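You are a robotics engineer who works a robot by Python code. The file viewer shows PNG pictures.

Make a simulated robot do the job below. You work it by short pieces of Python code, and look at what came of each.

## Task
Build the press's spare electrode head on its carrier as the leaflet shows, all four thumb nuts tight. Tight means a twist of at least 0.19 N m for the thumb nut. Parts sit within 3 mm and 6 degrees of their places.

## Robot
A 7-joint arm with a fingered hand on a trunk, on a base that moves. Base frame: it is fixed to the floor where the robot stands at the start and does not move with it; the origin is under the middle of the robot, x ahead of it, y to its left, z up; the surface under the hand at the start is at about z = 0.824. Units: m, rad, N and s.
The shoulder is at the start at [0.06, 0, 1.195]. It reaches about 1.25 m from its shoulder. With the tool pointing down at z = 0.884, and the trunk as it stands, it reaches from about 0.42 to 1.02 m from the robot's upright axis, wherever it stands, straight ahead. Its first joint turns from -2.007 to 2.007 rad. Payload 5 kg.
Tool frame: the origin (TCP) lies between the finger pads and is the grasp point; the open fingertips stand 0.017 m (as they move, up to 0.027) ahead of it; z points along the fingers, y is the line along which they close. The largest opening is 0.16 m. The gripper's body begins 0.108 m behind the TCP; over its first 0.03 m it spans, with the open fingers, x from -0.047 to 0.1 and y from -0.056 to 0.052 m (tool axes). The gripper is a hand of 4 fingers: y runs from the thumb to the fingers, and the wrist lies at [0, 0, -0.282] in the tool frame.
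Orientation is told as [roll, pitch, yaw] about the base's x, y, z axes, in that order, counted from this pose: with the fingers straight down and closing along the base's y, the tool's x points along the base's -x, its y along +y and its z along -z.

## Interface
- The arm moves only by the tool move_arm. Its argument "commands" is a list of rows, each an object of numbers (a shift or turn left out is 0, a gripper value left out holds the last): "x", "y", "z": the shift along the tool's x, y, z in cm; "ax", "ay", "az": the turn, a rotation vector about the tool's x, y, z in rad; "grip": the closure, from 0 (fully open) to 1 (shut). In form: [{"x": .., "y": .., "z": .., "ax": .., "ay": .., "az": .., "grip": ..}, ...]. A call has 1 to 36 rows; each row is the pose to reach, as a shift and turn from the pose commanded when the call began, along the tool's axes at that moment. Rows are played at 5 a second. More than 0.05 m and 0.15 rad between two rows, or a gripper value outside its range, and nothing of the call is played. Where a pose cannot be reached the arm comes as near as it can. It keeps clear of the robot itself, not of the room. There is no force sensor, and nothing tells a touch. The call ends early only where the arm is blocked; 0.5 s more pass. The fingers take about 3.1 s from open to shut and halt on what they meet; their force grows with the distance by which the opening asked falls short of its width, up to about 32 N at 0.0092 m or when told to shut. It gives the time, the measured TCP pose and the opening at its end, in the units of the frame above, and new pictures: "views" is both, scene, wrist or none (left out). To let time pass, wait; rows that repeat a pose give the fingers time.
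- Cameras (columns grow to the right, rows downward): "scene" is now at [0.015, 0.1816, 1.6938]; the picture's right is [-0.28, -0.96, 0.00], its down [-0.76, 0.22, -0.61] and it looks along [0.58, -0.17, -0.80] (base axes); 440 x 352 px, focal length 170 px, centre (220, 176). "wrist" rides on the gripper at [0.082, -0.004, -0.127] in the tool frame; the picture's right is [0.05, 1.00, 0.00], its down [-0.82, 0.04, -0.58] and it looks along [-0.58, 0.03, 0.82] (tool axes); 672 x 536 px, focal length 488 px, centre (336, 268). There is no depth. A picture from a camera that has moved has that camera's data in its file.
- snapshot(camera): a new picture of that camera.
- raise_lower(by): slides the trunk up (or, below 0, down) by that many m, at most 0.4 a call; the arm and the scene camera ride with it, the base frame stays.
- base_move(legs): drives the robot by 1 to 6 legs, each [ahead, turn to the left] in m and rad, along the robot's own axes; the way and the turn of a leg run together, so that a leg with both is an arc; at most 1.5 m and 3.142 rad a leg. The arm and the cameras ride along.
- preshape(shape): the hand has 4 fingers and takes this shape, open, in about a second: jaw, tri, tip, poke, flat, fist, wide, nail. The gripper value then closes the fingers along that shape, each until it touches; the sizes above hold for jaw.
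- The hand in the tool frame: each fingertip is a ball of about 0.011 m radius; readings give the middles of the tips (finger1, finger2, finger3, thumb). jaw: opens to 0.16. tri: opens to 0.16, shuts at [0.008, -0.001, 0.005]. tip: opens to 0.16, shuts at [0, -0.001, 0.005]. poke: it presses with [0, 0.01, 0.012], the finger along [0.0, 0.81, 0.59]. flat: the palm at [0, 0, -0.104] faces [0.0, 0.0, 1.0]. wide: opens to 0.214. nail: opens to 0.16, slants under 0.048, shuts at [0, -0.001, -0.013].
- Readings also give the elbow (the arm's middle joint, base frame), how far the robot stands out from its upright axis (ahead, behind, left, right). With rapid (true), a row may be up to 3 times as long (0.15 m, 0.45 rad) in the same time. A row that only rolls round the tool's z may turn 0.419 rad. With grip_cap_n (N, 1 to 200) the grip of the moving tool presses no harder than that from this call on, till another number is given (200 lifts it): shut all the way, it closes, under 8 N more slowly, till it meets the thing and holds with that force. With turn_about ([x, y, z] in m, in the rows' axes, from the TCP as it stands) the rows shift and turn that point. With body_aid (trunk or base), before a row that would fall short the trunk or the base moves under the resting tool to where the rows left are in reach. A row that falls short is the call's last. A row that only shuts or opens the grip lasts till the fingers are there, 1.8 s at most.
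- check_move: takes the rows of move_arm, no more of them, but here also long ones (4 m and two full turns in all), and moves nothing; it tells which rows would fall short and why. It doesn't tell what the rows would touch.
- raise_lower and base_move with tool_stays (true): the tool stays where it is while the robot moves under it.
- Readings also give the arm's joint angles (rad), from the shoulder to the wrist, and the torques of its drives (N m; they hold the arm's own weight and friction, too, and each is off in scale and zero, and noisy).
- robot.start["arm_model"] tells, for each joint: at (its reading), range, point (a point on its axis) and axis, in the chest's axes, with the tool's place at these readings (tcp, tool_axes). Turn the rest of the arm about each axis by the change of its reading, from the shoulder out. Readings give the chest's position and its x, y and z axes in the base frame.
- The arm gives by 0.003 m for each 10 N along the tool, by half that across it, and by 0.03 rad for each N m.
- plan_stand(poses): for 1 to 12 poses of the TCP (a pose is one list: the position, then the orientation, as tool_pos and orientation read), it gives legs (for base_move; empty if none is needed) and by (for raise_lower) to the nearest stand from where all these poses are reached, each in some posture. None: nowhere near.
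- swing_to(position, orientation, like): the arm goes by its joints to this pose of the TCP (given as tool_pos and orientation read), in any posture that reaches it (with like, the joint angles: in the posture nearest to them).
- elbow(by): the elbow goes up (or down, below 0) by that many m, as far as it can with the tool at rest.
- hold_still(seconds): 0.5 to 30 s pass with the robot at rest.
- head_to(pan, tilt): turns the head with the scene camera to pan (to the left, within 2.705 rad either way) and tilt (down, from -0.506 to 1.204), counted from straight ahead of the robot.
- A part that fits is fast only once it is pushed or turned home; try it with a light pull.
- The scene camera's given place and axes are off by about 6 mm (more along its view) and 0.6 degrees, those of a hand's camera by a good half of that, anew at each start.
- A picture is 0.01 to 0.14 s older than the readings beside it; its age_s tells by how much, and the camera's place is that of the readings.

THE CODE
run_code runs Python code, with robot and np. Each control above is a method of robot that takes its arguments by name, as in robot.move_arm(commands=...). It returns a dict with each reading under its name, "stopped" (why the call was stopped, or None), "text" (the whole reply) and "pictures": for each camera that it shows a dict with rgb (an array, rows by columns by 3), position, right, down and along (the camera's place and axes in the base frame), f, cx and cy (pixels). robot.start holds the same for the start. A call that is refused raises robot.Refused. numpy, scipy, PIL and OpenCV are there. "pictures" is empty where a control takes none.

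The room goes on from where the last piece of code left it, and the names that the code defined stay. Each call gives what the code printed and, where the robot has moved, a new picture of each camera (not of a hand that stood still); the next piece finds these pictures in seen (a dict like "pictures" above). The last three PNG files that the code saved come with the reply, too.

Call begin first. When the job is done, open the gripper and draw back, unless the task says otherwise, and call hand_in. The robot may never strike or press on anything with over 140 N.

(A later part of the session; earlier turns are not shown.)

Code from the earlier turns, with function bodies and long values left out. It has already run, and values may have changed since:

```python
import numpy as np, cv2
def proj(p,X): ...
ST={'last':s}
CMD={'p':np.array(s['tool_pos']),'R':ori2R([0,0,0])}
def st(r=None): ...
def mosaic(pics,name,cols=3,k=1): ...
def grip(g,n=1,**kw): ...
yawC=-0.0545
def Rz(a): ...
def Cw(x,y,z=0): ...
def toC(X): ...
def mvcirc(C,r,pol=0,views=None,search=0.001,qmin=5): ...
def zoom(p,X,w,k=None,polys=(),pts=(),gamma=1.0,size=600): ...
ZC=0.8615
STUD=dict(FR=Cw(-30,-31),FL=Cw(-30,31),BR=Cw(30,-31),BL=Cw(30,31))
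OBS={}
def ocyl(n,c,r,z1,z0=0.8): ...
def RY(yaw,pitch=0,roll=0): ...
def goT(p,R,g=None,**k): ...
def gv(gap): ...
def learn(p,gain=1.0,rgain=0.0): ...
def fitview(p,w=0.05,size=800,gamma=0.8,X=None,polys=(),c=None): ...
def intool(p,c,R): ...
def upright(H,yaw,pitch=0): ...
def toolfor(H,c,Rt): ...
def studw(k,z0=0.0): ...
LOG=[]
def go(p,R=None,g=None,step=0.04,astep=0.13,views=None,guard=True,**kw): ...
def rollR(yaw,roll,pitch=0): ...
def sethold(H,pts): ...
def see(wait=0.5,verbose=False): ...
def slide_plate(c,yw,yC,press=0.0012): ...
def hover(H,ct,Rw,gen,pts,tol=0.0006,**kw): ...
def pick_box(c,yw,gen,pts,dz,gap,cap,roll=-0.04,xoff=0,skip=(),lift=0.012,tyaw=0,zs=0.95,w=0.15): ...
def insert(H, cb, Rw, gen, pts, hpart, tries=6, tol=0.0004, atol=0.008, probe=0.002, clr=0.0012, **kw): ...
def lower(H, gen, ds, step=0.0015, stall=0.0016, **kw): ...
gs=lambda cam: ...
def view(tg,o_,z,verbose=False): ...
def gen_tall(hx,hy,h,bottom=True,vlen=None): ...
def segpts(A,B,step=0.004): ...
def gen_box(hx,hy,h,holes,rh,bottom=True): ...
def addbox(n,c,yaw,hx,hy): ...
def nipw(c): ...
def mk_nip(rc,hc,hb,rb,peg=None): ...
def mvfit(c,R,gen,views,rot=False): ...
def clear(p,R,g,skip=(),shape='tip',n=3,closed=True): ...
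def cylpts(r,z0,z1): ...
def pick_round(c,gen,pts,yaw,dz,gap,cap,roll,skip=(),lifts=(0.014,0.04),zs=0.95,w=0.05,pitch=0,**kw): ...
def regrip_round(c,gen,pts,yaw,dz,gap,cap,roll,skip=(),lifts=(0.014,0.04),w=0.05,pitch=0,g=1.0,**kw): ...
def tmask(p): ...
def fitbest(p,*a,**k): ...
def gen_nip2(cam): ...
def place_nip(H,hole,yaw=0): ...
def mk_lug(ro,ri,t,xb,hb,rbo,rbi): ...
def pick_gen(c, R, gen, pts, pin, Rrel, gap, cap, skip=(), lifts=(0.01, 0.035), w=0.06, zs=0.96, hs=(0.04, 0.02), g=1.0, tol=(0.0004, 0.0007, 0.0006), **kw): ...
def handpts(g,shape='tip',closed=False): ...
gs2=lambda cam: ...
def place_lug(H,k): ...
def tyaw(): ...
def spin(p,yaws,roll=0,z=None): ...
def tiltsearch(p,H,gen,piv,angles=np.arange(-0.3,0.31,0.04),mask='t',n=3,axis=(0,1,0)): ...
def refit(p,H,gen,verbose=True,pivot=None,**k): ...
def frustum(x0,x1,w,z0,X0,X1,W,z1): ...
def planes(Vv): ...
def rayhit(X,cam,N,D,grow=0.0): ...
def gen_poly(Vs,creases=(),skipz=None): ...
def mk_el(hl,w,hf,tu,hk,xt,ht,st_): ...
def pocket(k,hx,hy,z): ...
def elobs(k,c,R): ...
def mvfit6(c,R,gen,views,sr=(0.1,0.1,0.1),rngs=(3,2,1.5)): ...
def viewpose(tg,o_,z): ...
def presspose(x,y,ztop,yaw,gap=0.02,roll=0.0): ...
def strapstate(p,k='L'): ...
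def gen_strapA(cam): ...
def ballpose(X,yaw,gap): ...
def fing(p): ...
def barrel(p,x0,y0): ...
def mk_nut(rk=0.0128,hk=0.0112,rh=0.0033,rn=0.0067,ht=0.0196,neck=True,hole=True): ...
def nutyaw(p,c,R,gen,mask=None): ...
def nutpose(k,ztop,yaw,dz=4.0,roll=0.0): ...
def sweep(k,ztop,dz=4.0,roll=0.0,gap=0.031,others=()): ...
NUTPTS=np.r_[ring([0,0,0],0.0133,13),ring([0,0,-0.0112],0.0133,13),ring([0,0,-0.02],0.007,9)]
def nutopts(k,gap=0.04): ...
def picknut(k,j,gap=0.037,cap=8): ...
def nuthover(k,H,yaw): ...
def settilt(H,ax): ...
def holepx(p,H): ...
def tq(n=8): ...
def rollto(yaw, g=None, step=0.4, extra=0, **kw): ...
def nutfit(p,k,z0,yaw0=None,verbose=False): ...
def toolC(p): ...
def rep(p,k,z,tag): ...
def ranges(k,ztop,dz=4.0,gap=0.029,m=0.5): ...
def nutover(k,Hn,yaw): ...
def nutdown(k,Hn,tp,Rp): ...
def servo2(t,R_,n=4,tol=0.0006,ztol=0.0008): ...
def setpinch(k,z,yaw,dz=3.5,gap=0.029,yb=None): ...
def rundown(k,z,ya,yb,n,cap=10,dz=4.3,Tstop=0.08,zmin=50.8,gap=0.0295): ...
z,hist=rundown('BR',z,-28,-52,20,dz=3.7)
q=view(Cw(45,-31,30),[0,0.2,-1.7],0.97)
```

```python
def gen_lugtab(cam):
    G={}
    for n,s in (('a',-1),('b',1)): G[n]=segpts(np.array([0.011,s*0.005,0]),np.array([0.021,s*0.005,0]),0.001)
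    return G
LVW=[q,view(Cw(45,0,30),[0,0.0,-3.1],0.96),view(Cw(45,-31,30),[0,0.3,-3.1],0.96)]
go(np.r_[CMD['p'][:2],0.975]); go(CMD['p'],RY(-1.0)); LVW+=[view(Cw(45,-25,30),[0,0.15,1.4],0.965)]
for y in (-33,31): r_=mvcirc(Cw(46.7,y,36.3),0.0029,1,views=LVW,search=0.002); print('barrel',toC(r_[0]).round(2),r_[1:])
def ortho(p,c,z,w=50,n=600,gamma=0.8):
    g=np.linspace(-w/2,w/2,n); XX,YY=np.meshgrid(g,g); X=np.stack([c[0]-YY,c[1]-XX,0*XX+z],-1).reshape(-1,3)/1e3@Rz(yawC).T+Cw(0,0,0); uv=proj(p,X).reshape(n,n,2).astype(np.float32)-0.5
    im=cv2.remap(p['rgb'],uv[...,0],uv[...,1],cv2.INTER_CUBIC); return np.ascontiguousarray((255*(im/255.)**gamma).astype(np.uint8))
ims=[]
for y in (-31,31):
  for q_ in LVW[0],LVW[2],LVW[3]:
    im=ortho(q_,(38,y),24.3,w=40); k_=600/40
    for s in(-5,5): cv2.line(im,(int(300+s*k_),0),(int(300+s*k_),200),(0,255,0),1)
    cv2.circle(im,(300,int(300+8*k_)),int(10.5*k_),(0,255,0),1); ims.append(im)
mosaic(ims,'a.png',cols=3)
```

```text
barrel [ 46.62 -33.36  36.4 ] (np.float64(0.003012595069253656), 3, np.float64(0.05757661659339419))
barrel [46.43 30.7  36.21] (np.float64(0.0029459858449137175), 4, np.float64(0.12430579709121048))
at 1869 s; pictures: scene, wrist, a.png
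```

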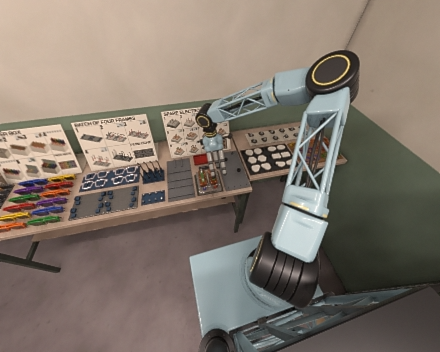

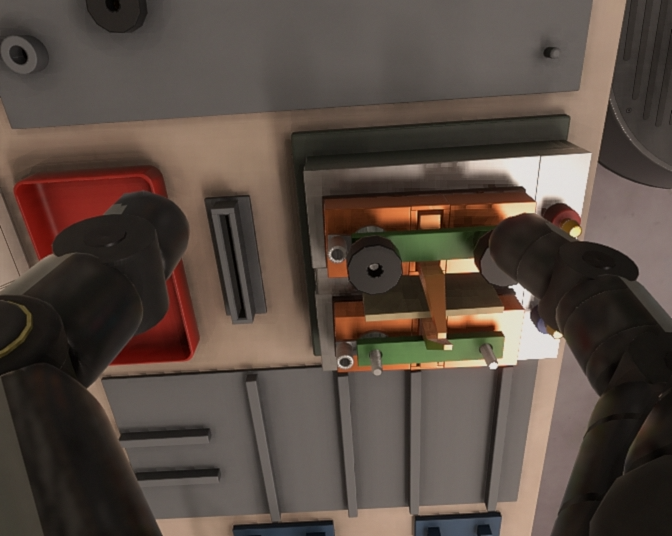

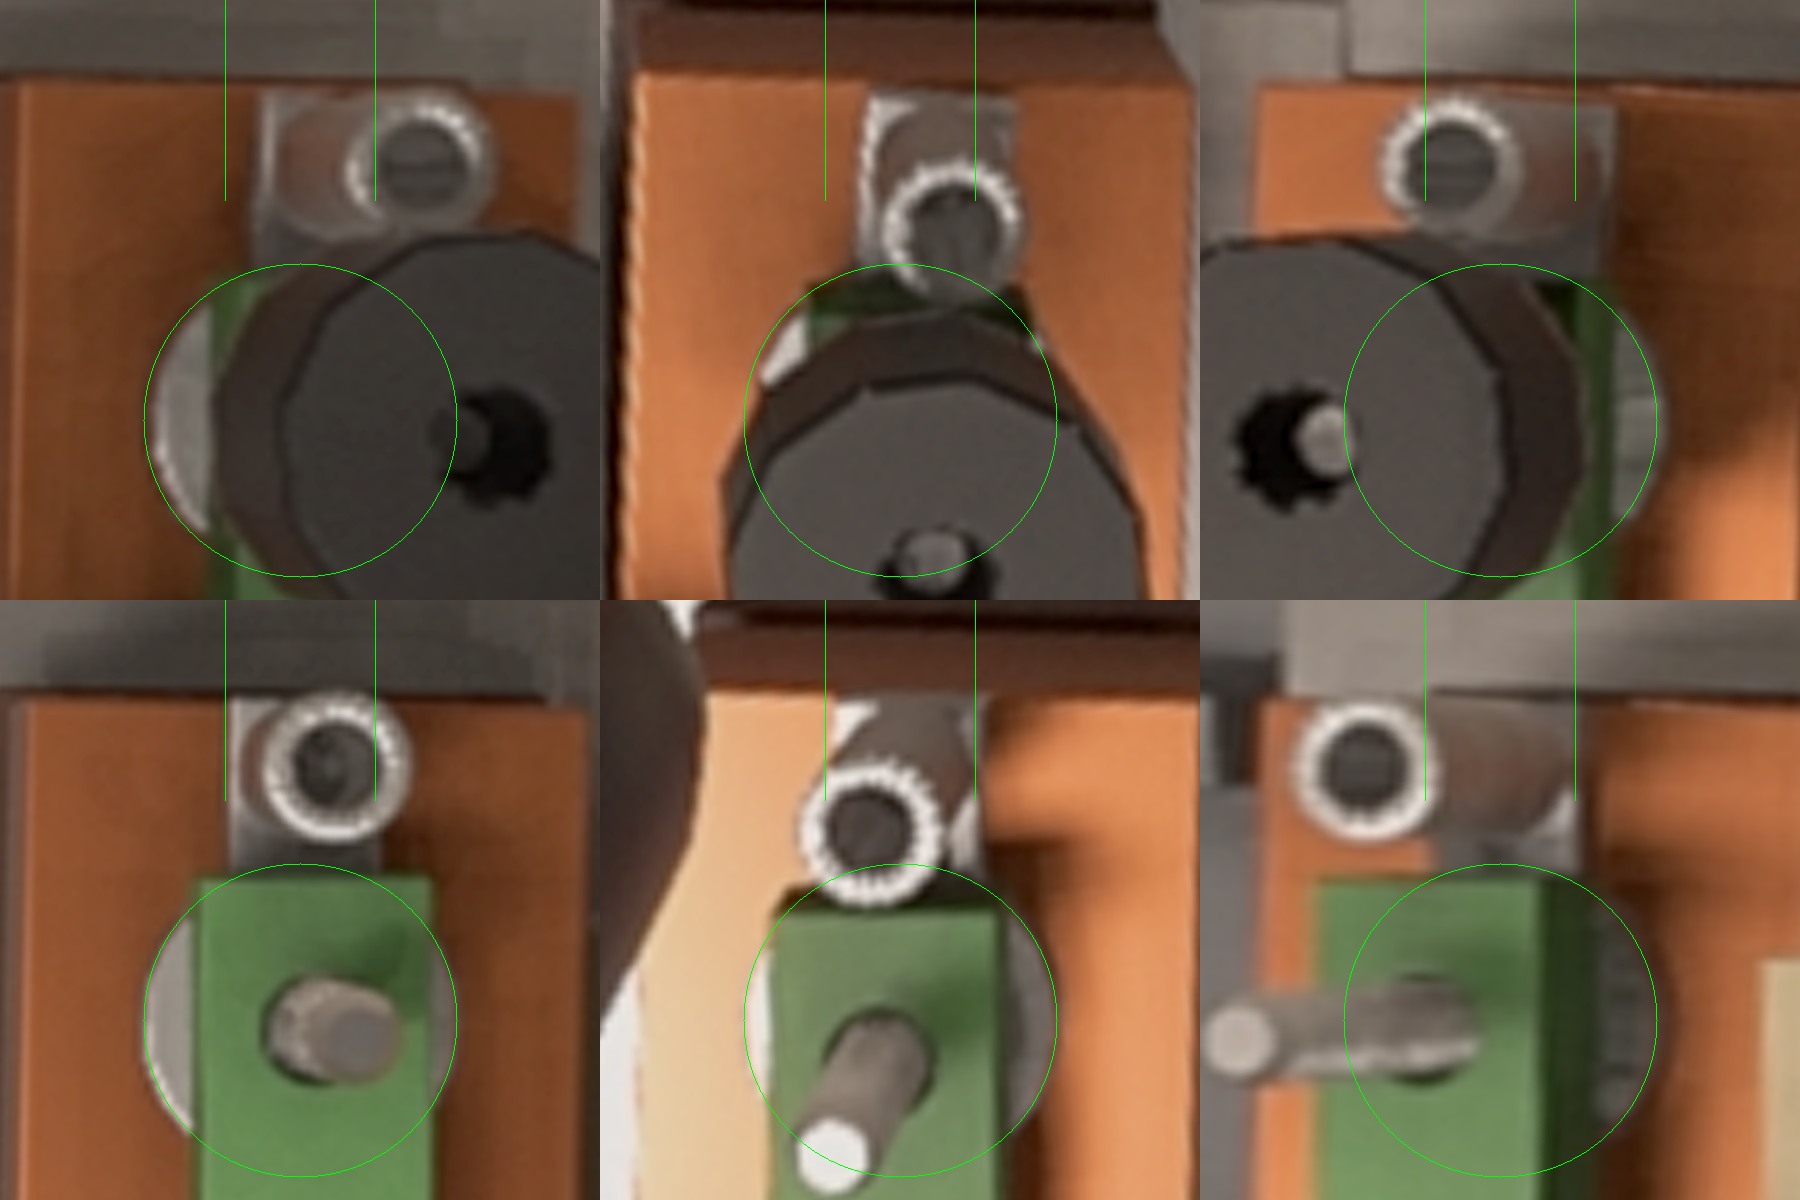

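```python
ocyl('lugRb',Cw(46.6,-33.36,0),0.0047,ZC+0.0364)
def ballpose(X,yaw,gap):
    R=rollR(yawC+yaw,0); return Cw(*X)-R@[0,gap/2+0.0105,0.006],R
OBS['nutBR']=('c',STUD['BR'][:2],0.013,ZC+0.0398,ZC+0.051)
for yw in (-np.pi,-2.9):
  for X in ((48,-52,34.5),(48,-46,34.5)):
    t,R_=ballpose(X,yw,0.12); print(yw,X,clear(t,R_,0.12,n=4,closed=False))
t,R_=ballpose((48,-52.5,34.5),-np.pi,0.12); assert clear(t,R_,0.12,n=1,closed=False)[0][0]>1.5
go(np.r_[CMD['p'][:2],0.98]); go(CMD['p'],RY(-0.8),g=gv(0.12)); goT(np.r_[t[:2],0.98],R_)
goT(t+[0,0,0.035],R_,step=0.015); p=see(); learn(p,1,1)
t=Cw(48,-52.5,34.5)-R_@p['tips'][1]; goT(t+[0,0,0.012],R_,step=0.008); p=see(); learn(p,0.7); p=servo2(t,R_); print('finger',fing(p),barrel(p,46.6,-33.3)); ims=[ortho(p,(40,-35),36.4,w=50)]
for y in (-49.5,-48.5,-47.7,-47,-46.3,-45.6,-45):
    goT(t+Rz(yawC)@[0,(y+52.5)/1e3,0],R_,step=0.001); p=see(); b_=barrel(p,46.6,-32.2); print(y,'finger',fing(p).round(2),'barrel',b_); ims.append(ortho(p,(40,-35),36.4,w=50))
    if b_[0][1]>-31.5 or fing(p)[1]>-46.3: break
go(CMD['p']+Rz(yawC)@[0,-0.006,0],step=0.002); p=see(); print('after',barrel(p,46.6,-31.5)); ims.append(ortho(p,(40,-35),36.4,w=50))
mosaic(ims[:1]+ims[-2:],'a.png',cols=3)
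```

```text
-3.141592653589793 (48, -52, 34.5) [(2.9, 'blR', 'finger'), (3.0, 'lugRb', 'finger'), (4.6, 'nutBR', 'finger'), (5.3, 'strR', 'finger')]
-3.141592653589793 (48, -46, 34.5) [(-3.0, 'lugRb', 'finger'), (0.7, 'nutBR', 'finger'), (0.8, 'strR', 'finger'), (2.9, 'blR', 'finger')]
-2.9 (48, -52, 34.5) [(2.9, 'blR', 'finger'), (3.0, 'lugRb', 'finger'), (4.6, 'nutBR', 'finger'), (5.3, 'strR', 'finger')]
-2.9 (48, -46, 34.5) [(-3.0, 'lugRb', 'finger'), (0.7, 'nutBR', 'finger'), (0.8, 'strR', 'finger'), (2.9, 'blR', 'finger')]
finger [ 47.41926581 -52.85293795  35.39259051] (array([ 46.47, -33.36,  36.4 ]), np.float64(3.2), array([42.35,  0.41]))
-49.5 finger [ 48.28 -50.61  35.15] barrel (array([ 46.56, -33.41,  36.4 ]), np.float64(3.25), array([44.43,  0.45]))
-48.5 finger [ 47.76 -49.27  34.78] barrel (array([ 46.69, -33.52,  36.4 ]), np.float64(3.23), array([42.3,  0.4]))
-47.7 finger [ 47.81 -49.19  34.66] barrel (array([ 46.81, -33.53,  36.4 ]), np.float64(3.17), array([39.45,  0.5 ]))
-47 finger [ 48.15 -48.06  34.7 ] barrel (array([ 46.5 , -33.61,  36.4 ]), np.float64(3.24), array([40.09,  0.4 ]))
-46.3 finger [ 48.62 -46.72  34.93] barrel (array([ 46.54, -33.16,  36.4 ]), np.float64(3.26), array([39.09,  0.47]))
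-45.6 finger [ 48.71 -45.62  34.54] barrel (array([ 46.53, -31.94,  36.4 ]), np.float64(3.27), array([39.66,  0.48]))
after (array([ 46.44, -31.9 ,  36.4 ]), np.float64(3.24), array([41.66,  0.46]))
at 1890 s; pictures: scene, wrist, a.png
```

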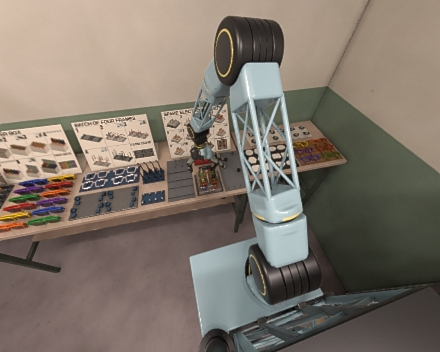

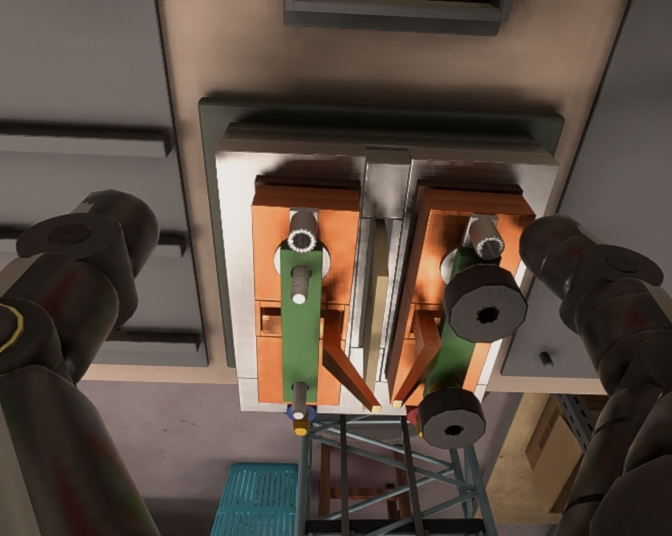

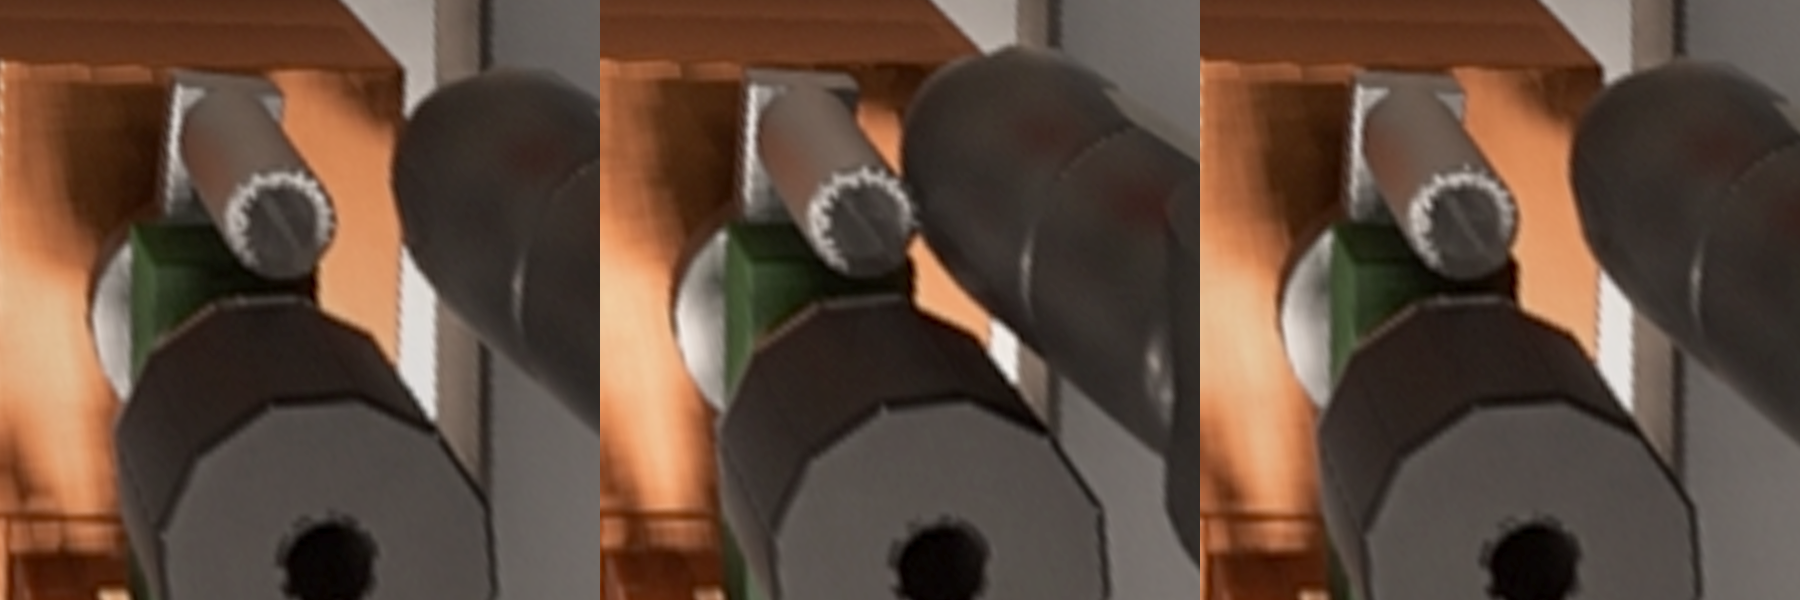

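```python
for y in (-47,-45.6,-45,-44.5):
    goT(t+Rz(yawC)@[0,(y+52.5)/1e3,0],R_,step=0.001); p=see(); b_=barrel(p,46.6,-31.5); print(y,'finger',fing(p).round(2),'barrel',b_)
    if b_[0][1]>-31.4 or fing(p)[1]>-44.9: break
go(CMD['p']+Rz(yawC)@[0,-0.007,0],step=0.002); go(CMD['p']+[0,0,0.03],step=0.006); p=see(); b_=barrel(p,46.6,-31.2); print('after',b_)
ocyl('lugRb',Cw(b_[0][0],b_[0][1],0),0.0047,ZC+0.0364)
def lugpic(ps,y):
    ims=[]
    for q_ in ps:
        im=ortho(q_,(38,y),24.3,w=40); k_=600/40
        for s in(-5,5): cv2.line(im,(int(300+s*k_),0),(int(300+s*k_),200),(0,255,0),1)
        cv2.circle(im,(300,int(300+8*k_)),int(10.5*k_),(0,255,0),1); ims.append(im)
    return ims
go(np.r_[CMD['p'][:2],0.975],step=0.02); q=view(Cw(45,-31,30),[0,0.2,-1.7],0.97)
mosaic(lugpic([p,q],-31),'a.png',cols=2)
```

```text
-47 finger [ 48.25 -46.76  35.3 ] barrel (array([ 46.6 , -32.05,  36.4 ]), np.float64(3.22), array([39.41,  0.41]))
-45.6 finger [ 48.26 -46.78  35.32] barrel (array([ 46.61, -32.07,  36.4 ]), np.float64(3.23), array([37.97,  0.38]))
-45 finger [ 47.49 -45.48  35.29] barrel (array([ 46.44, -31.62,  36.4 ]), np.float64(3.27), array([36.29,  0.44]))
-44.5 finger [ 48.01 -44.38  35.22] barrel (array([ 46.68, -30.59,  36.4 ]), np.float64(3.26), array([34.85,  0.46]))
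after (array([ 46.8 , -30.32,  36.4 ]), np.float64(3.2), array([49.43,  0.32]))
at 1903 s; pictures: scene, wrist, a.png
```

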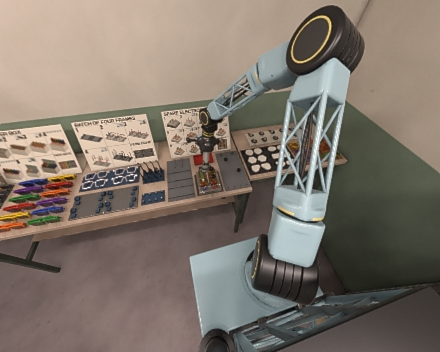

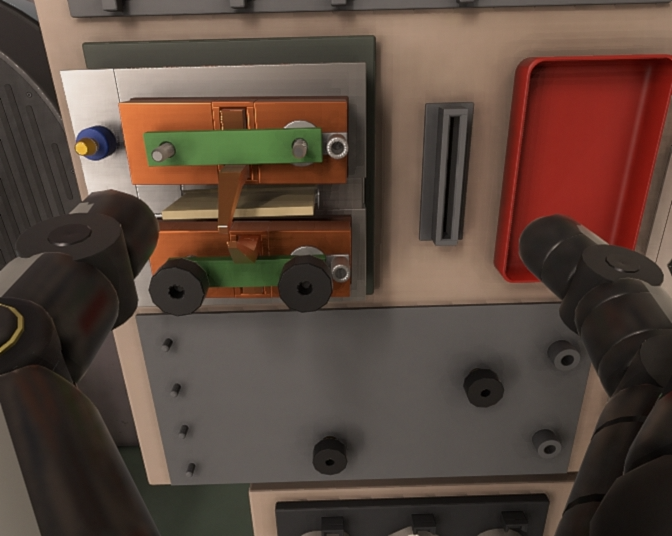

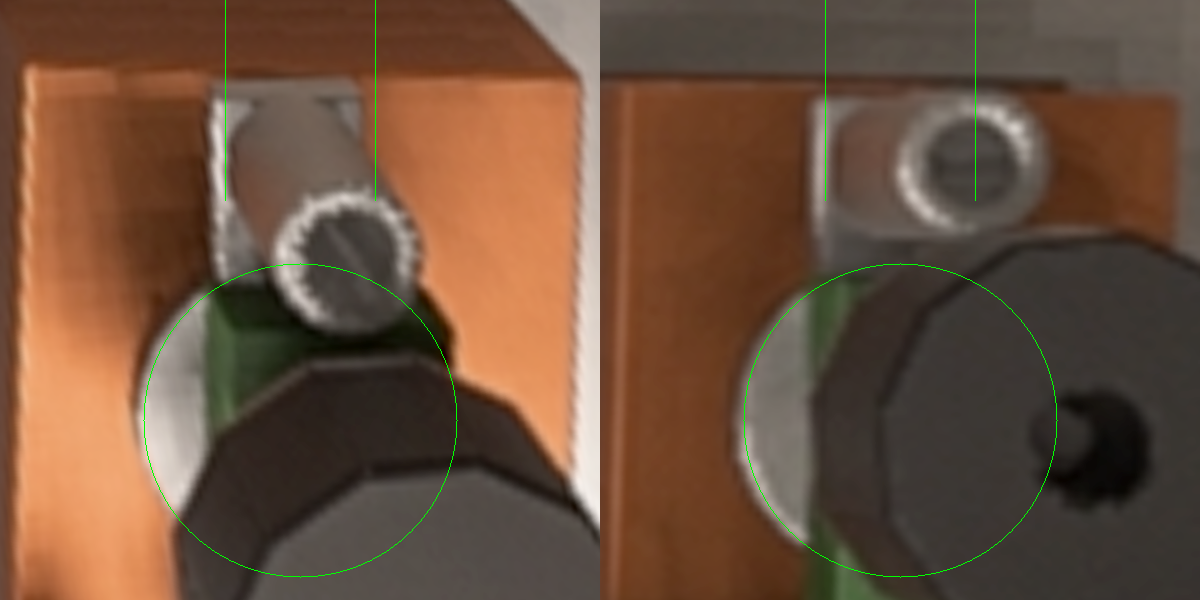

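```python
grip(gv(0.04),1)
H,gp,Rg,ims=picknut('n3',0); st()
assert 0.018<ST['last']['finger_gap']<0.024
Hk=intool(LOG[-2],*LOG[-2]['fit'][:2]); print(Hk[0]*1000,Hk[1][:,2])
Hn=settilt(H,0.5*(H[1][:,2]+Hk[1][:,2])); sethold(Hn,NUTPTS)
p,tp,Rp=nutover('FL',Hn,-50)
mosaic(ims+[fitview(p,0.07,600,polys=studw('FL',0.031),gamma=0.6)],'a.png',cols=3)
```

```text
[(2.4, 'table', 'thumb'), (8.2, 'pegsl2', 'f1c'), (11.9, 'lenses', 'thumb'), (20.7, 'peg3', 'f1c')]
  pre [-0.85  0.1   0.36] 0.66
  pre [-0.88  0.08  0.3 ] 0.61
  pre [0.51 0.25 0.38] 0.64
  pre [0.28 0.15 0.11] 0.58
0.0209 [[0.0296, 0.1047, 0.0014], [-0.0003, 0.0216, 0.0057], [-0.0301, 0.0979, 0.0024], [0.0003, -0.0229, 0.0038]]
  score 0.85 C [  36.99 -205.13  -15.8 ] axis [-0.005  0.028] yaw 0.515
  score 0.89 C [  38.05 -204.58   -8.06] axis [-0.003  0.024] yaw 0.516
[-0.81932192  1.00074705  1.23371195] [-0.01170414  0.0820885  -0.99655632] 0.0209
  score 0.9 C [  38.68 -204.29   14.6 ] axis [0.004 0.026] yaw 0.519
[-0.48074558  1.0087905   0.68587158] [-0.01883493  0.07793767 -0.9967803 ] 0.0209
t 1923.5 pos [0.6611, -0.1302, 0.8761] ori [0.061, 0.0, 0.727] gap 0.0209 q [0.998, 1.127, 1.091, 1.897, -1.171, 1.014, -1.642] cmd [ 0.6599 -0.13    0.8754]
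[-0.81932192  1.00074705  1.23371195] [-0.01170414  0.0820885  -0.99655632]
[(10.3, 'bar', 'thumb'), (10.8, 'strL', 'finger')]
  score 0.83 C [-30.41  31.96  73.76] axis [-0.037  0.007] yaw -1.126
[-0.43006087  0.88067216  0.78875442] [ 0.01026396  0.05427162 -0.99847346]
at 1931 s; pictures: scene, wrist, a.png
```

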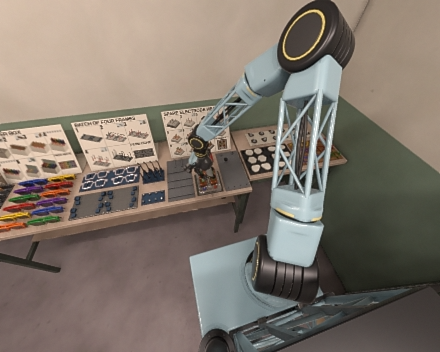

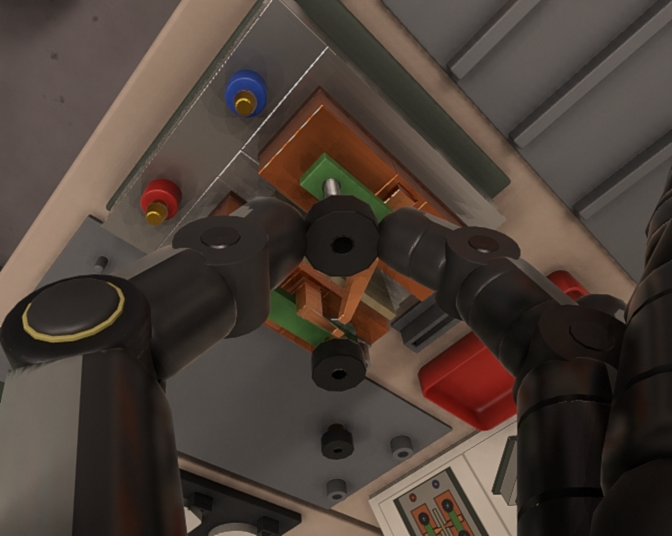

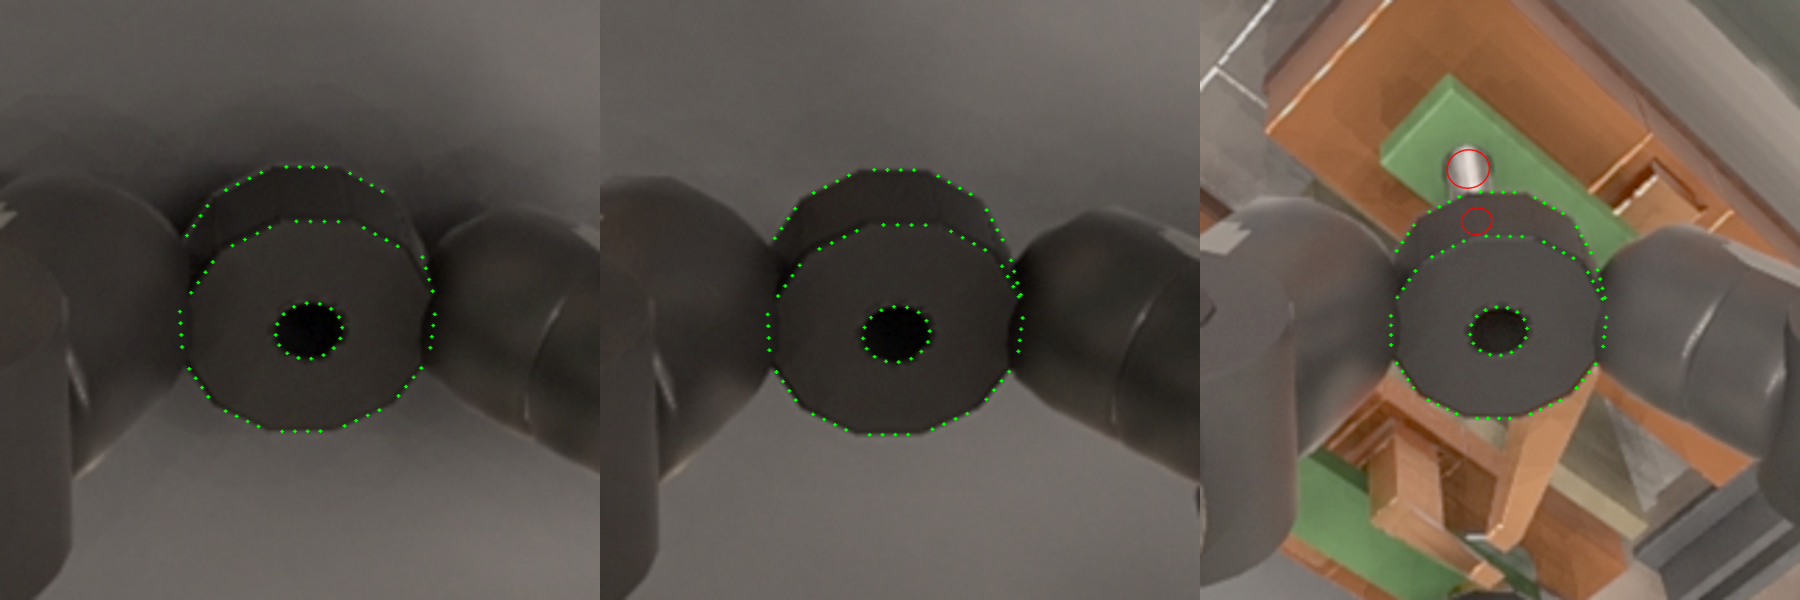

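```python
Hn=settilt((np.array([-0.00045,0.00093,0.0007]),Hn[1]),[0.0,0.062,-1]); Rp=upright(Hn,yawC+np.radians(-50)); tp=toolfor(Hn,STUD['FL']+[0,0,0.0658],Rp)
zb=nutdown('FL',Hn,tp,Rp)
if zb<37.5:
    grip(gv(0.030),3); sethold(None,None); p=see(); nutfit(p,'FL',np.arange(51,58,0.7),verbose=True); mosaic([fitview(p,0.06,640,gamma=0.6)],'b.png',cols=1)
```

```text
servo 0 [-0.58  0.01  0.12] [ 2.8 -4.9 -1.8] sd [0.24 0.16 0.3 ]
 servo 1 [ 0.79 -0.95 -0.74] [ 2.7 -5.4 -0.4] sd [0.28 0.28 0.38]
 servo 2 [-0.33  1.2   0.12] [ 2.8 -3.9 -1.6] sd [0.24 0.16 0.3 ]
 servo 3 [-0.03 -0.28  0.27] [ 2.4 -4.5 -1.3] sd [0.28 0.28 0.38]
0.002 neck [-29.94  31.36  45.56] fit top [-29.97  31.27  65.13] [-0.016  0.005] hole px [0.01 0.  ] lag -0.41
0.0035 neck [-30.21  31.35  44.17] fit top [-30.24  31.23  63.71] [-0.019  0.003] hole px [0.02 0.02] lag -0.31
0.005 neck [-30.1   31.4   42.97] fit top [-30.16  31.31  62.58] [-0.021  0.003] hole px [0.   0.01] lag -0.0
0.007 neck [-30.79  31.79  40.47] fit top [-30.84  31.67  60.03] [-0.018  0.004] hole px [-0.01  0.  ] lag -0.51
0.009 neck [-30.63  30.77  38.43] fit top [-30.65  30.67  57.97] [-0.017  0.005] hole px [-0.03  0.02] lag -0.55
0.0105 neck [-31.42  31.19  37.53] fit top [-31.39  31.21  57.19] [-0.039  0.032] hole px [0.55 0.01] lag 0.05
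0.012 neck [-30.45  31.31  35.65] fit top [-30.24  31.21  55.07] [-0.019  0.003] hole px [0.74 0.12] lag -0.33
0.0132 neck [-30.27  31.23  35.05] fit top [-30.08  31.1   54.83] [-0.015  0.003] hole px [0.65 0.77] lag 0.28
  nut FL top [-30.05  31.24  54.79] axis [-0.009  0.014] phase 24.7 score 0.77
at 1947 s; pictures: scene, wrist, a.png, b.png
```

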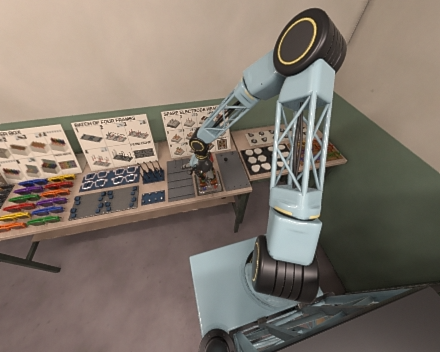

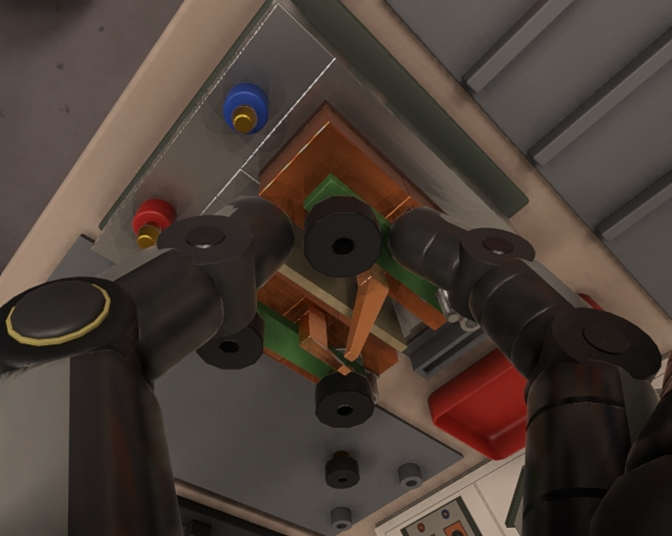

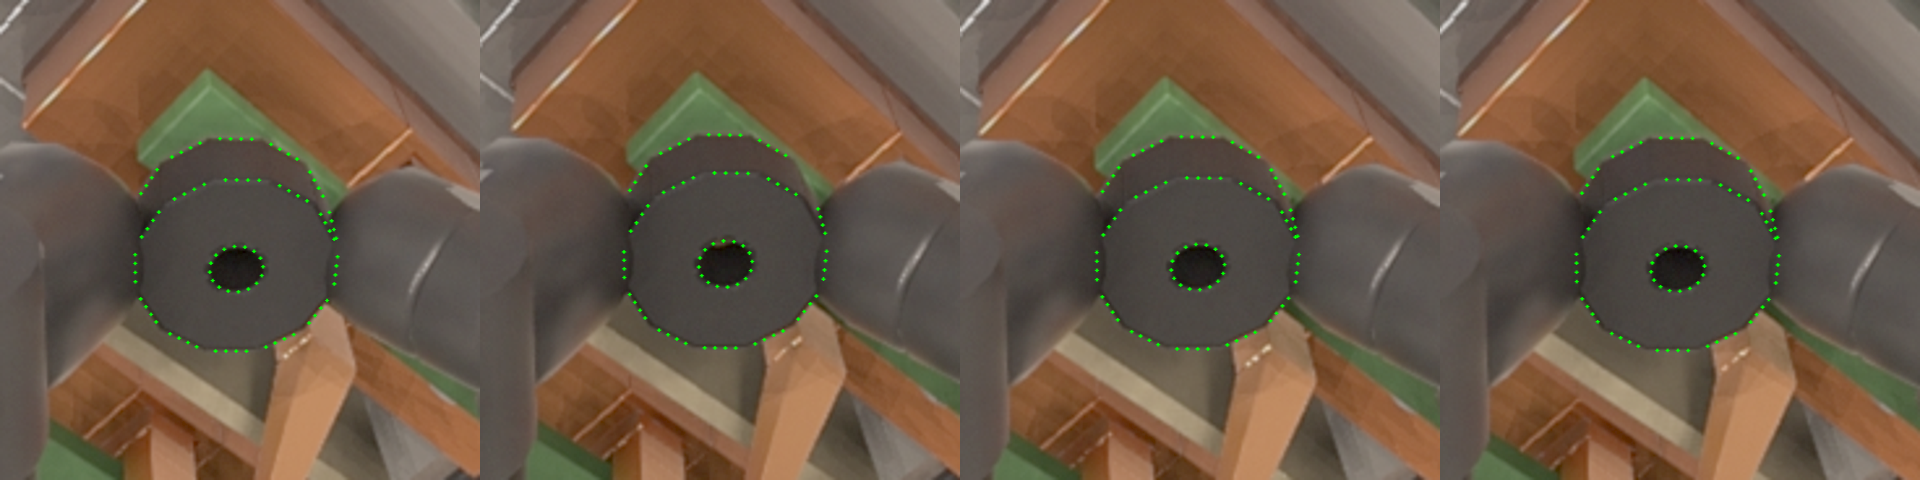

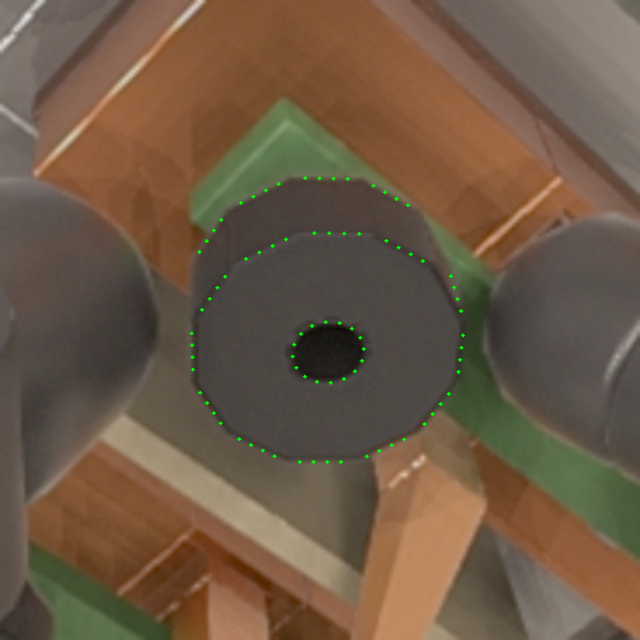

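```python
z,hist=rundown('FL',54.8,-33,-79,20,dz=3.7)
mosaic([fitview(q,0.09,600,gamma=0.6) for q in (hist[0],hist[len(hist)//2],hist[-1])],'a.png',cols=3)
```

```text
0 z 54.5/54.9 est 54.7 ph 25.6-> 7.8 slip  -1.8 sc 0.86/0.75 tool [-29.5  30.3  55.8] gap 20.8 T 0.02>0.02
 1 z 54.5/54.5 est 54.6 ph  9.2->22.8 slip  -0.2 sc 0.81/0.78 tool [-29.9  30.   55.4] gap 19.5 T 0.04>-0.01
 2 z 54.5/54.6 est 54.5 ph 22.9-> 6.3 slip  -0.4 sc 0.84/0.72 tool [-29.8  30.3  55.4] gap 21.0 T 0.02>-0.00
 3 z 54.0/54.5 est 54.3 ph  6.4->20.9 slip   0.6 sc 0.83/0.79 tool [-29.8  29.9  55. ] gap 19.4 T 0.02>-0.00
 4 z 54.1/54.4 est 54.2 ph 21.7-> 4.7 slip  -0.7 sc 0.81/0.74 tool [-29.8  29.6  55.1] gap 18.8 T -0.05>0.04
 5 z 53.7/54.2 est 54.0 ph  5.7->20.8 slip   1.6 sc 0.85/0.76 tool [-30.2  30.4  55.1] gap 18.2 T -0.01>0.02
 6 z 54.0/53.8 est 53.9 ph 19.8-> 3.5 slip   0.3 sc 0.82/0.78 tool [-29.7  30.3  54.7] gap 20.8 T 0.03>-0.02
 7 z 53.7/54.2 est 53.9 ph  3.6->19.0 slip   1.8 sc 0.84/0.80 tool [-29.6  30.2  55.4] gap 19.4 T 0.02>0.00
 8 z 53.4/54.1 est 53.7 ph 18.9-> 3.6 slip   0.7 sc 0.82/0.78 tool [-29.7  30.4  55.5] gap 21.2 T -0.02>0.02
 9 z 53.4/53.7 est 53.6 ph  3.7->18.9 slip   1.6 sc 0.82/0.76 tool [-30.2  31.   54.1] gap 21.9 T -0.01>-0.02
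10 z 53.3/52.6 est 53.3 ph 18.0-> 3.4 slip   1.2 sc 0.84/0.78 tool [-30.5  30.3  53.4] gap 20.3 T 0.03>0.00
11 z 53.2/53.4 est 53.2 ph  3.8->19.3 slip   1.6 sc 0.82/0.75 tool [-29.8  30.7  54.6] gap 20.5 T -0.02>-0.01
12 z 53.1/53.3 est 53.1 ph 18.6-> 3.3 slip   0.8 sc 0.82/0.78 tool [-29.9  30.2  53.9] gap 19.7 T 0.00>0.01
13 z 53.0/53.3 est 53.1 ph  4.4->19.3 slip   0.6 sc 0.83/0.74 tool [-30.2  29.9  53.1] gap 19.4 T 0.00>0.02
14 z 52.9/52.9 est 52.9 ph 19.0-> 4.0 slip   1.3 sc 0.84/0.78 tool [-29.8  30.5  53.8] gap 19.6 T 0.02>-0.00
15 z 52.6/52.9 est 52.8 ph  4.0->18.9 slip   1.2 sc 0.81/0.72 tool [-29.8  30.1  53.8] gap 19.7 T -0.01>0.02
16 z 52.7/52.8 est 52.7 ph 18.6-> 3.6 slip   1.1 sc 0.83/0.79 tool [-29.9  30.1  53.5] gap 19.0 T -0.01>0.04
17 z 52.3/52.8 est 52.6 ph  3.4->18.5 slip   1.2 sc 0.81/0.76 tool [-29.6  30.1  54.1] gap 18.3 T -0.02>0.02
18 z 52.4/52.6 est 52.5 ph 19.1-> 3.2 slip   0.5 sc 0.85/0.71 tool [-29.7  30.5  53.8] gap 19.4 T -0.04>-0.00
19 z 52.2/52.5 est 52.3 ph  3.7->18.5 slip   1.0 sc 0.84/0.73 tool [-29.8  30.4  53.8] gap 20.3 T -0.02>-0.01
at 2106 s; pictures: scene, wrist, a.png
```

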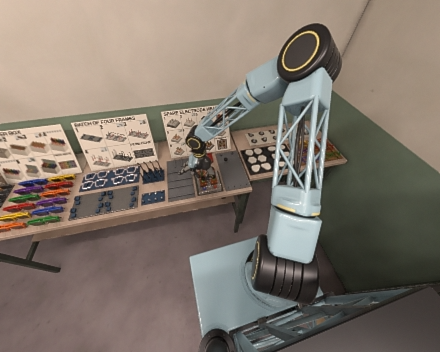

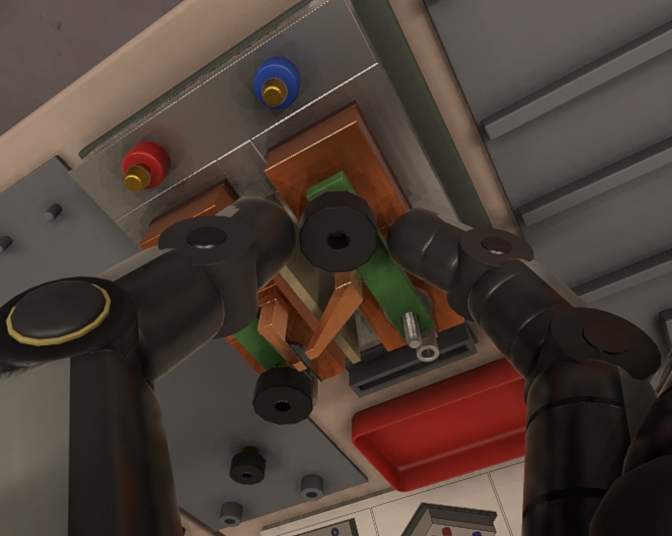

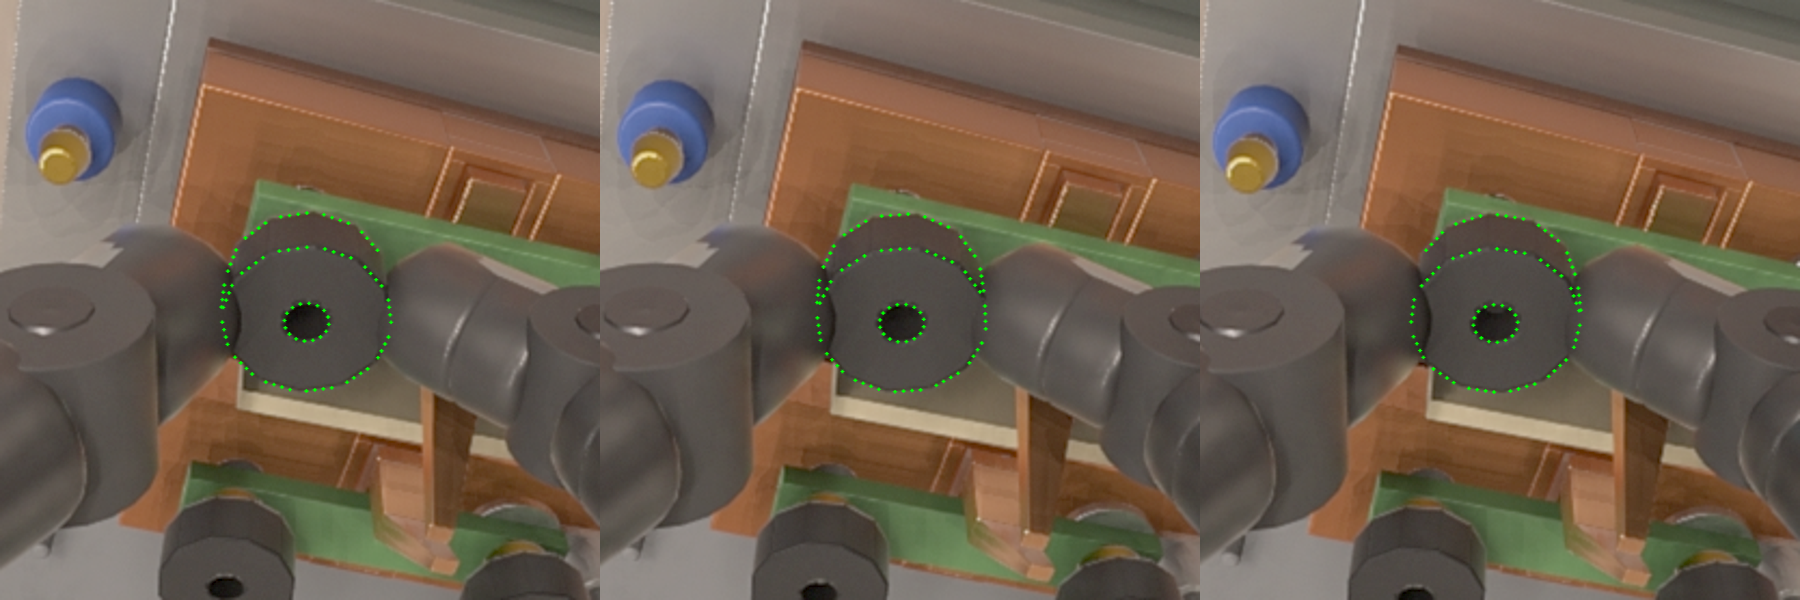

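```python
z,hist=rundown('FL',z,-36,-77,20,dz=3.7)
mosaic([fitview(q,0.09,600,gamma=0.6) for q in (hist[0],hist[len(hist)//2],hist[-1])],'a.png',cols=3)
go(CMD['p']+[0,0,0.025],step=0.006); go(np.r_[CMD['p'][:2],0.975],step=0.02); OBS['nutFL']=('c',STUD['FL'][:2],0.013,ZC+0.0398,ZC+0.051)
```

```text
0 z 52.3/52.3 est 52.3 ph 17.9-> 7.5 slip   0.9 sc 0.82/0.73 tool [-29.7  30.4  52.4] gap 20.3 T 0.01>0.02
 1 z 52.0/52.1 est 52.1 ph  7.5->26.2 slip  -0.1 sc 0.80/0.83 tool [-30.   30.6  52.7] gap 20.7 T 0.00>0.00
 2 z 51.9/52.3 est 52.0 ph 25.7->14.0 slip  -0.3 sc 0.85/0.76 tool [-29.9  30.4  53.4] gap 18.8 T 0.02>0.00
 3 z 51.8/51.7 est 51.9 ph 12.4-> 0.1 slip  -0.9 sc 0.87/0.80 tool [-29.7  30.4  52.8] gap 20.2 T 0.03>0.05
 4 z 51.6/51.7 est 51.7 ph 29.4->16.3 slip  -2.0 sc 0.80/0.76 tool [-29.5  30.7  53.1] gap 21.4 T -0.01>0.01
 5 z 51.7/51.7 est 51.6 ph 14.9-> 3.3 slip  -0.6 sc 0.83/0.78 tool [-29.8  30.3  53.3] gap 20.9 T 0.02>-0.00
 6 z 51.3/51.7 est 51.5 ph  2.4->19.7 slip  -1.2 sc 0.79/0.70 tool [-29.5  30.2  53.4] gap 21.6 T 0.02>0.01
 7 z 51.5/51.6 est 51.5 ph 18.8-> 6.9 slip  -0.5 sc 0.84/0.75 tool [-29.7  30.1  52.6] gap 21.9 T 0.05>0.01
 8 z 51.4/51.4 est 51.4 ph  7.5->27.0 slip   1.0 sc 0.82/0.80 tool [-29.8  30.1  52.4] gap 22.3 T 0.05>-0.00
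 9 z 51.1/51.3 est 51.2 ph 27.3->27.6 slip  11.2 sc 0.79/0.75 tool [-29.9  30.5  52.1] gap 22.9 T -0.06>0.02
10 z 50.9/51.4 est 51.1 ph 27.8->22.2 slip   5.0 sc 0.80/0.77 tool [-30.3  30.3  52.3] gap 20.5 T -0.01>0.07
11 z 51.1/51.3 est 51.1 ph 22.8->17.9 slip   6.4 sc 0.78/0.74 tool [-30.   30.   51.9] gap 19.3 T 0.05>0.19
at 2203 s; pictures: scene, wrist, a.png
```

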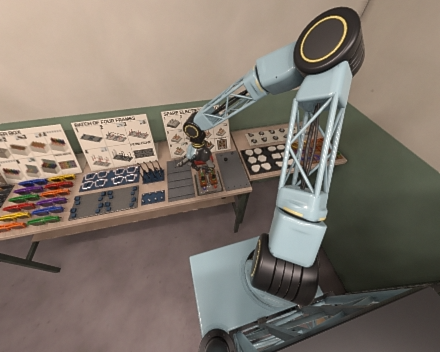

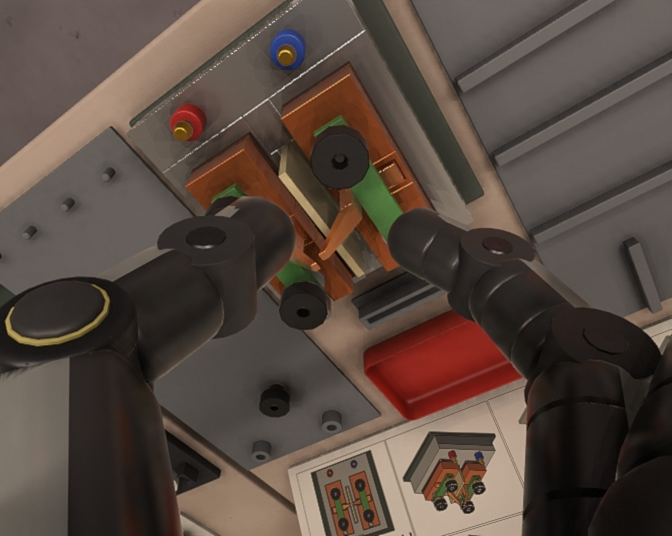

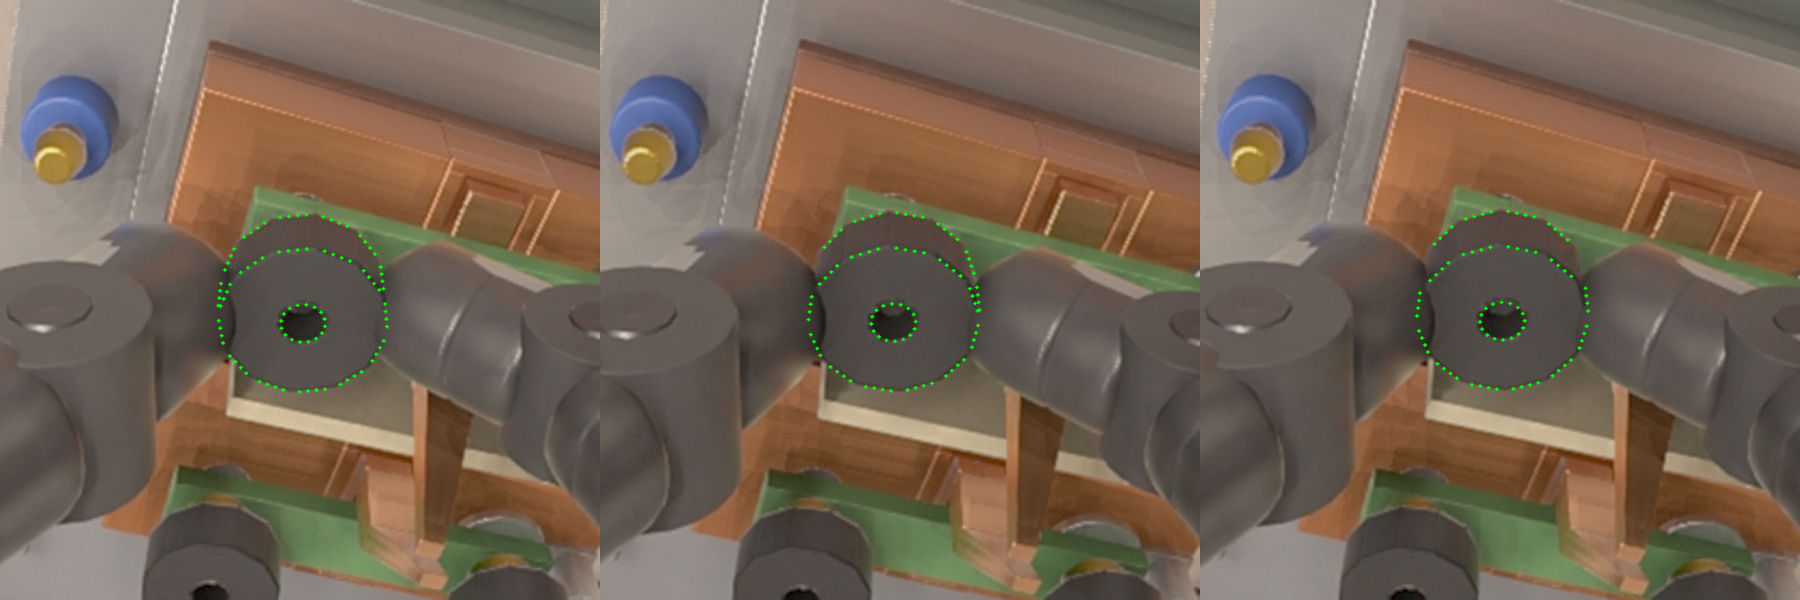

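```python
OBS['nutFR']=('c',STUD['FR'][:2],0.013,ZC+0.0398,ZC+0.051); ocyl('lugLb',Cw(46.5,30.7,0),0.0047,ZC+0.0364)
grip(gv(0.04),1)
H,gp,Rg,ims=picknut('n4',2); st()
assert 0.018<ST['last']['finger_gap']<0.024
Hk=intool(LOG[-2],*LOG[-2]['fit'][:2]); print(Hk[0]*1000,Hk[1][:,2])
Hn=settilt(H,0.33*(H[1][:,2]+Hk[1][:,2]+[0,0.057,-1])); sethold(Hn,NUTPTS)
go(np.r_[CMD['p'][:2]-[0.02,0],0.98],step=0.02); go(np.r_[Cw(60,-60,0)[:2],0.98],rollR(-0.4,-0.06),step=0.025,astep=0.12)
p,tp,Rp=nutover('BL',Hn,-140)
mosaic(ims+[fitview(p,0.07,600,polys=studw('BL',0.031),gamma=0.6)],'a.png',cols=3)
```

```text
[(2.2, 'table', 'thumb'), (10.1, 'holdR', 'thumb'), (20.7, 'cbase', 'f3c'), (30.7, 'carrier', 'f3')]
  pre [-0.13  1.09 -0.47] 0.59
  pre [0.25 0.83 0.13] 0.6
  pre [-0.95 -0.29 -0.15] 0.61
  pre [ 0.38 -0.36 -0.41] 0.61
0.0216 [[0.03, 0.0984, 0.0034], [0.0001, 0.0192, 0.006], [-0.0297, 0.0993, 0.003], [0.0, -0.0237, 0.0044]]
  score 0.62 C [ 147.64 -147.85  -14.55] axis [0.024 0.019] yaw 0.131
  score 0.78 C [ 147.74 -147.14   -7.66] axis [0.025 0.018] yaw 0.129
[-0.08544879 -0.51586933 -0.09684119] [-0.02134456  0.0384454  -0.99903271] 0.0216
  score 0.84 C [ 148.54 -147.96   14.52] axis [0.026 0.024] yaw 0.126
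[ 0.19015593 -0.54365482 -0.51460729] [-0.02891017  0.03965985 -0.99879492] 0.0216
t 2221.4 pos [0.7741, -0.0774, 0.8749] ori [0.061, -0.002, 1.425] gap 0.0216 q [0.801, 1.302, 1.192, 1.587, -1.239, 1.243, -2.335] cmd [ 0.7719 -0.0781  0.8749]
[-0.08544879 -0.51586933 -0.09684119] [-0.02134456  0.0384454  -0.99903271]
[(7.0, 'bar', 'finger'), (8.8, 'lugLb', 'finger')]
  score 0.82 C [29.51 30.41 71.15] axis [-0.004 -0.017] yaw 2.483
[ 0.06754759  0.00836508 -0.08733323] [-0.02953595  0.05548437 -0.9980226 ]
at 2233 s; pictures: scene, wrist, a.png
```

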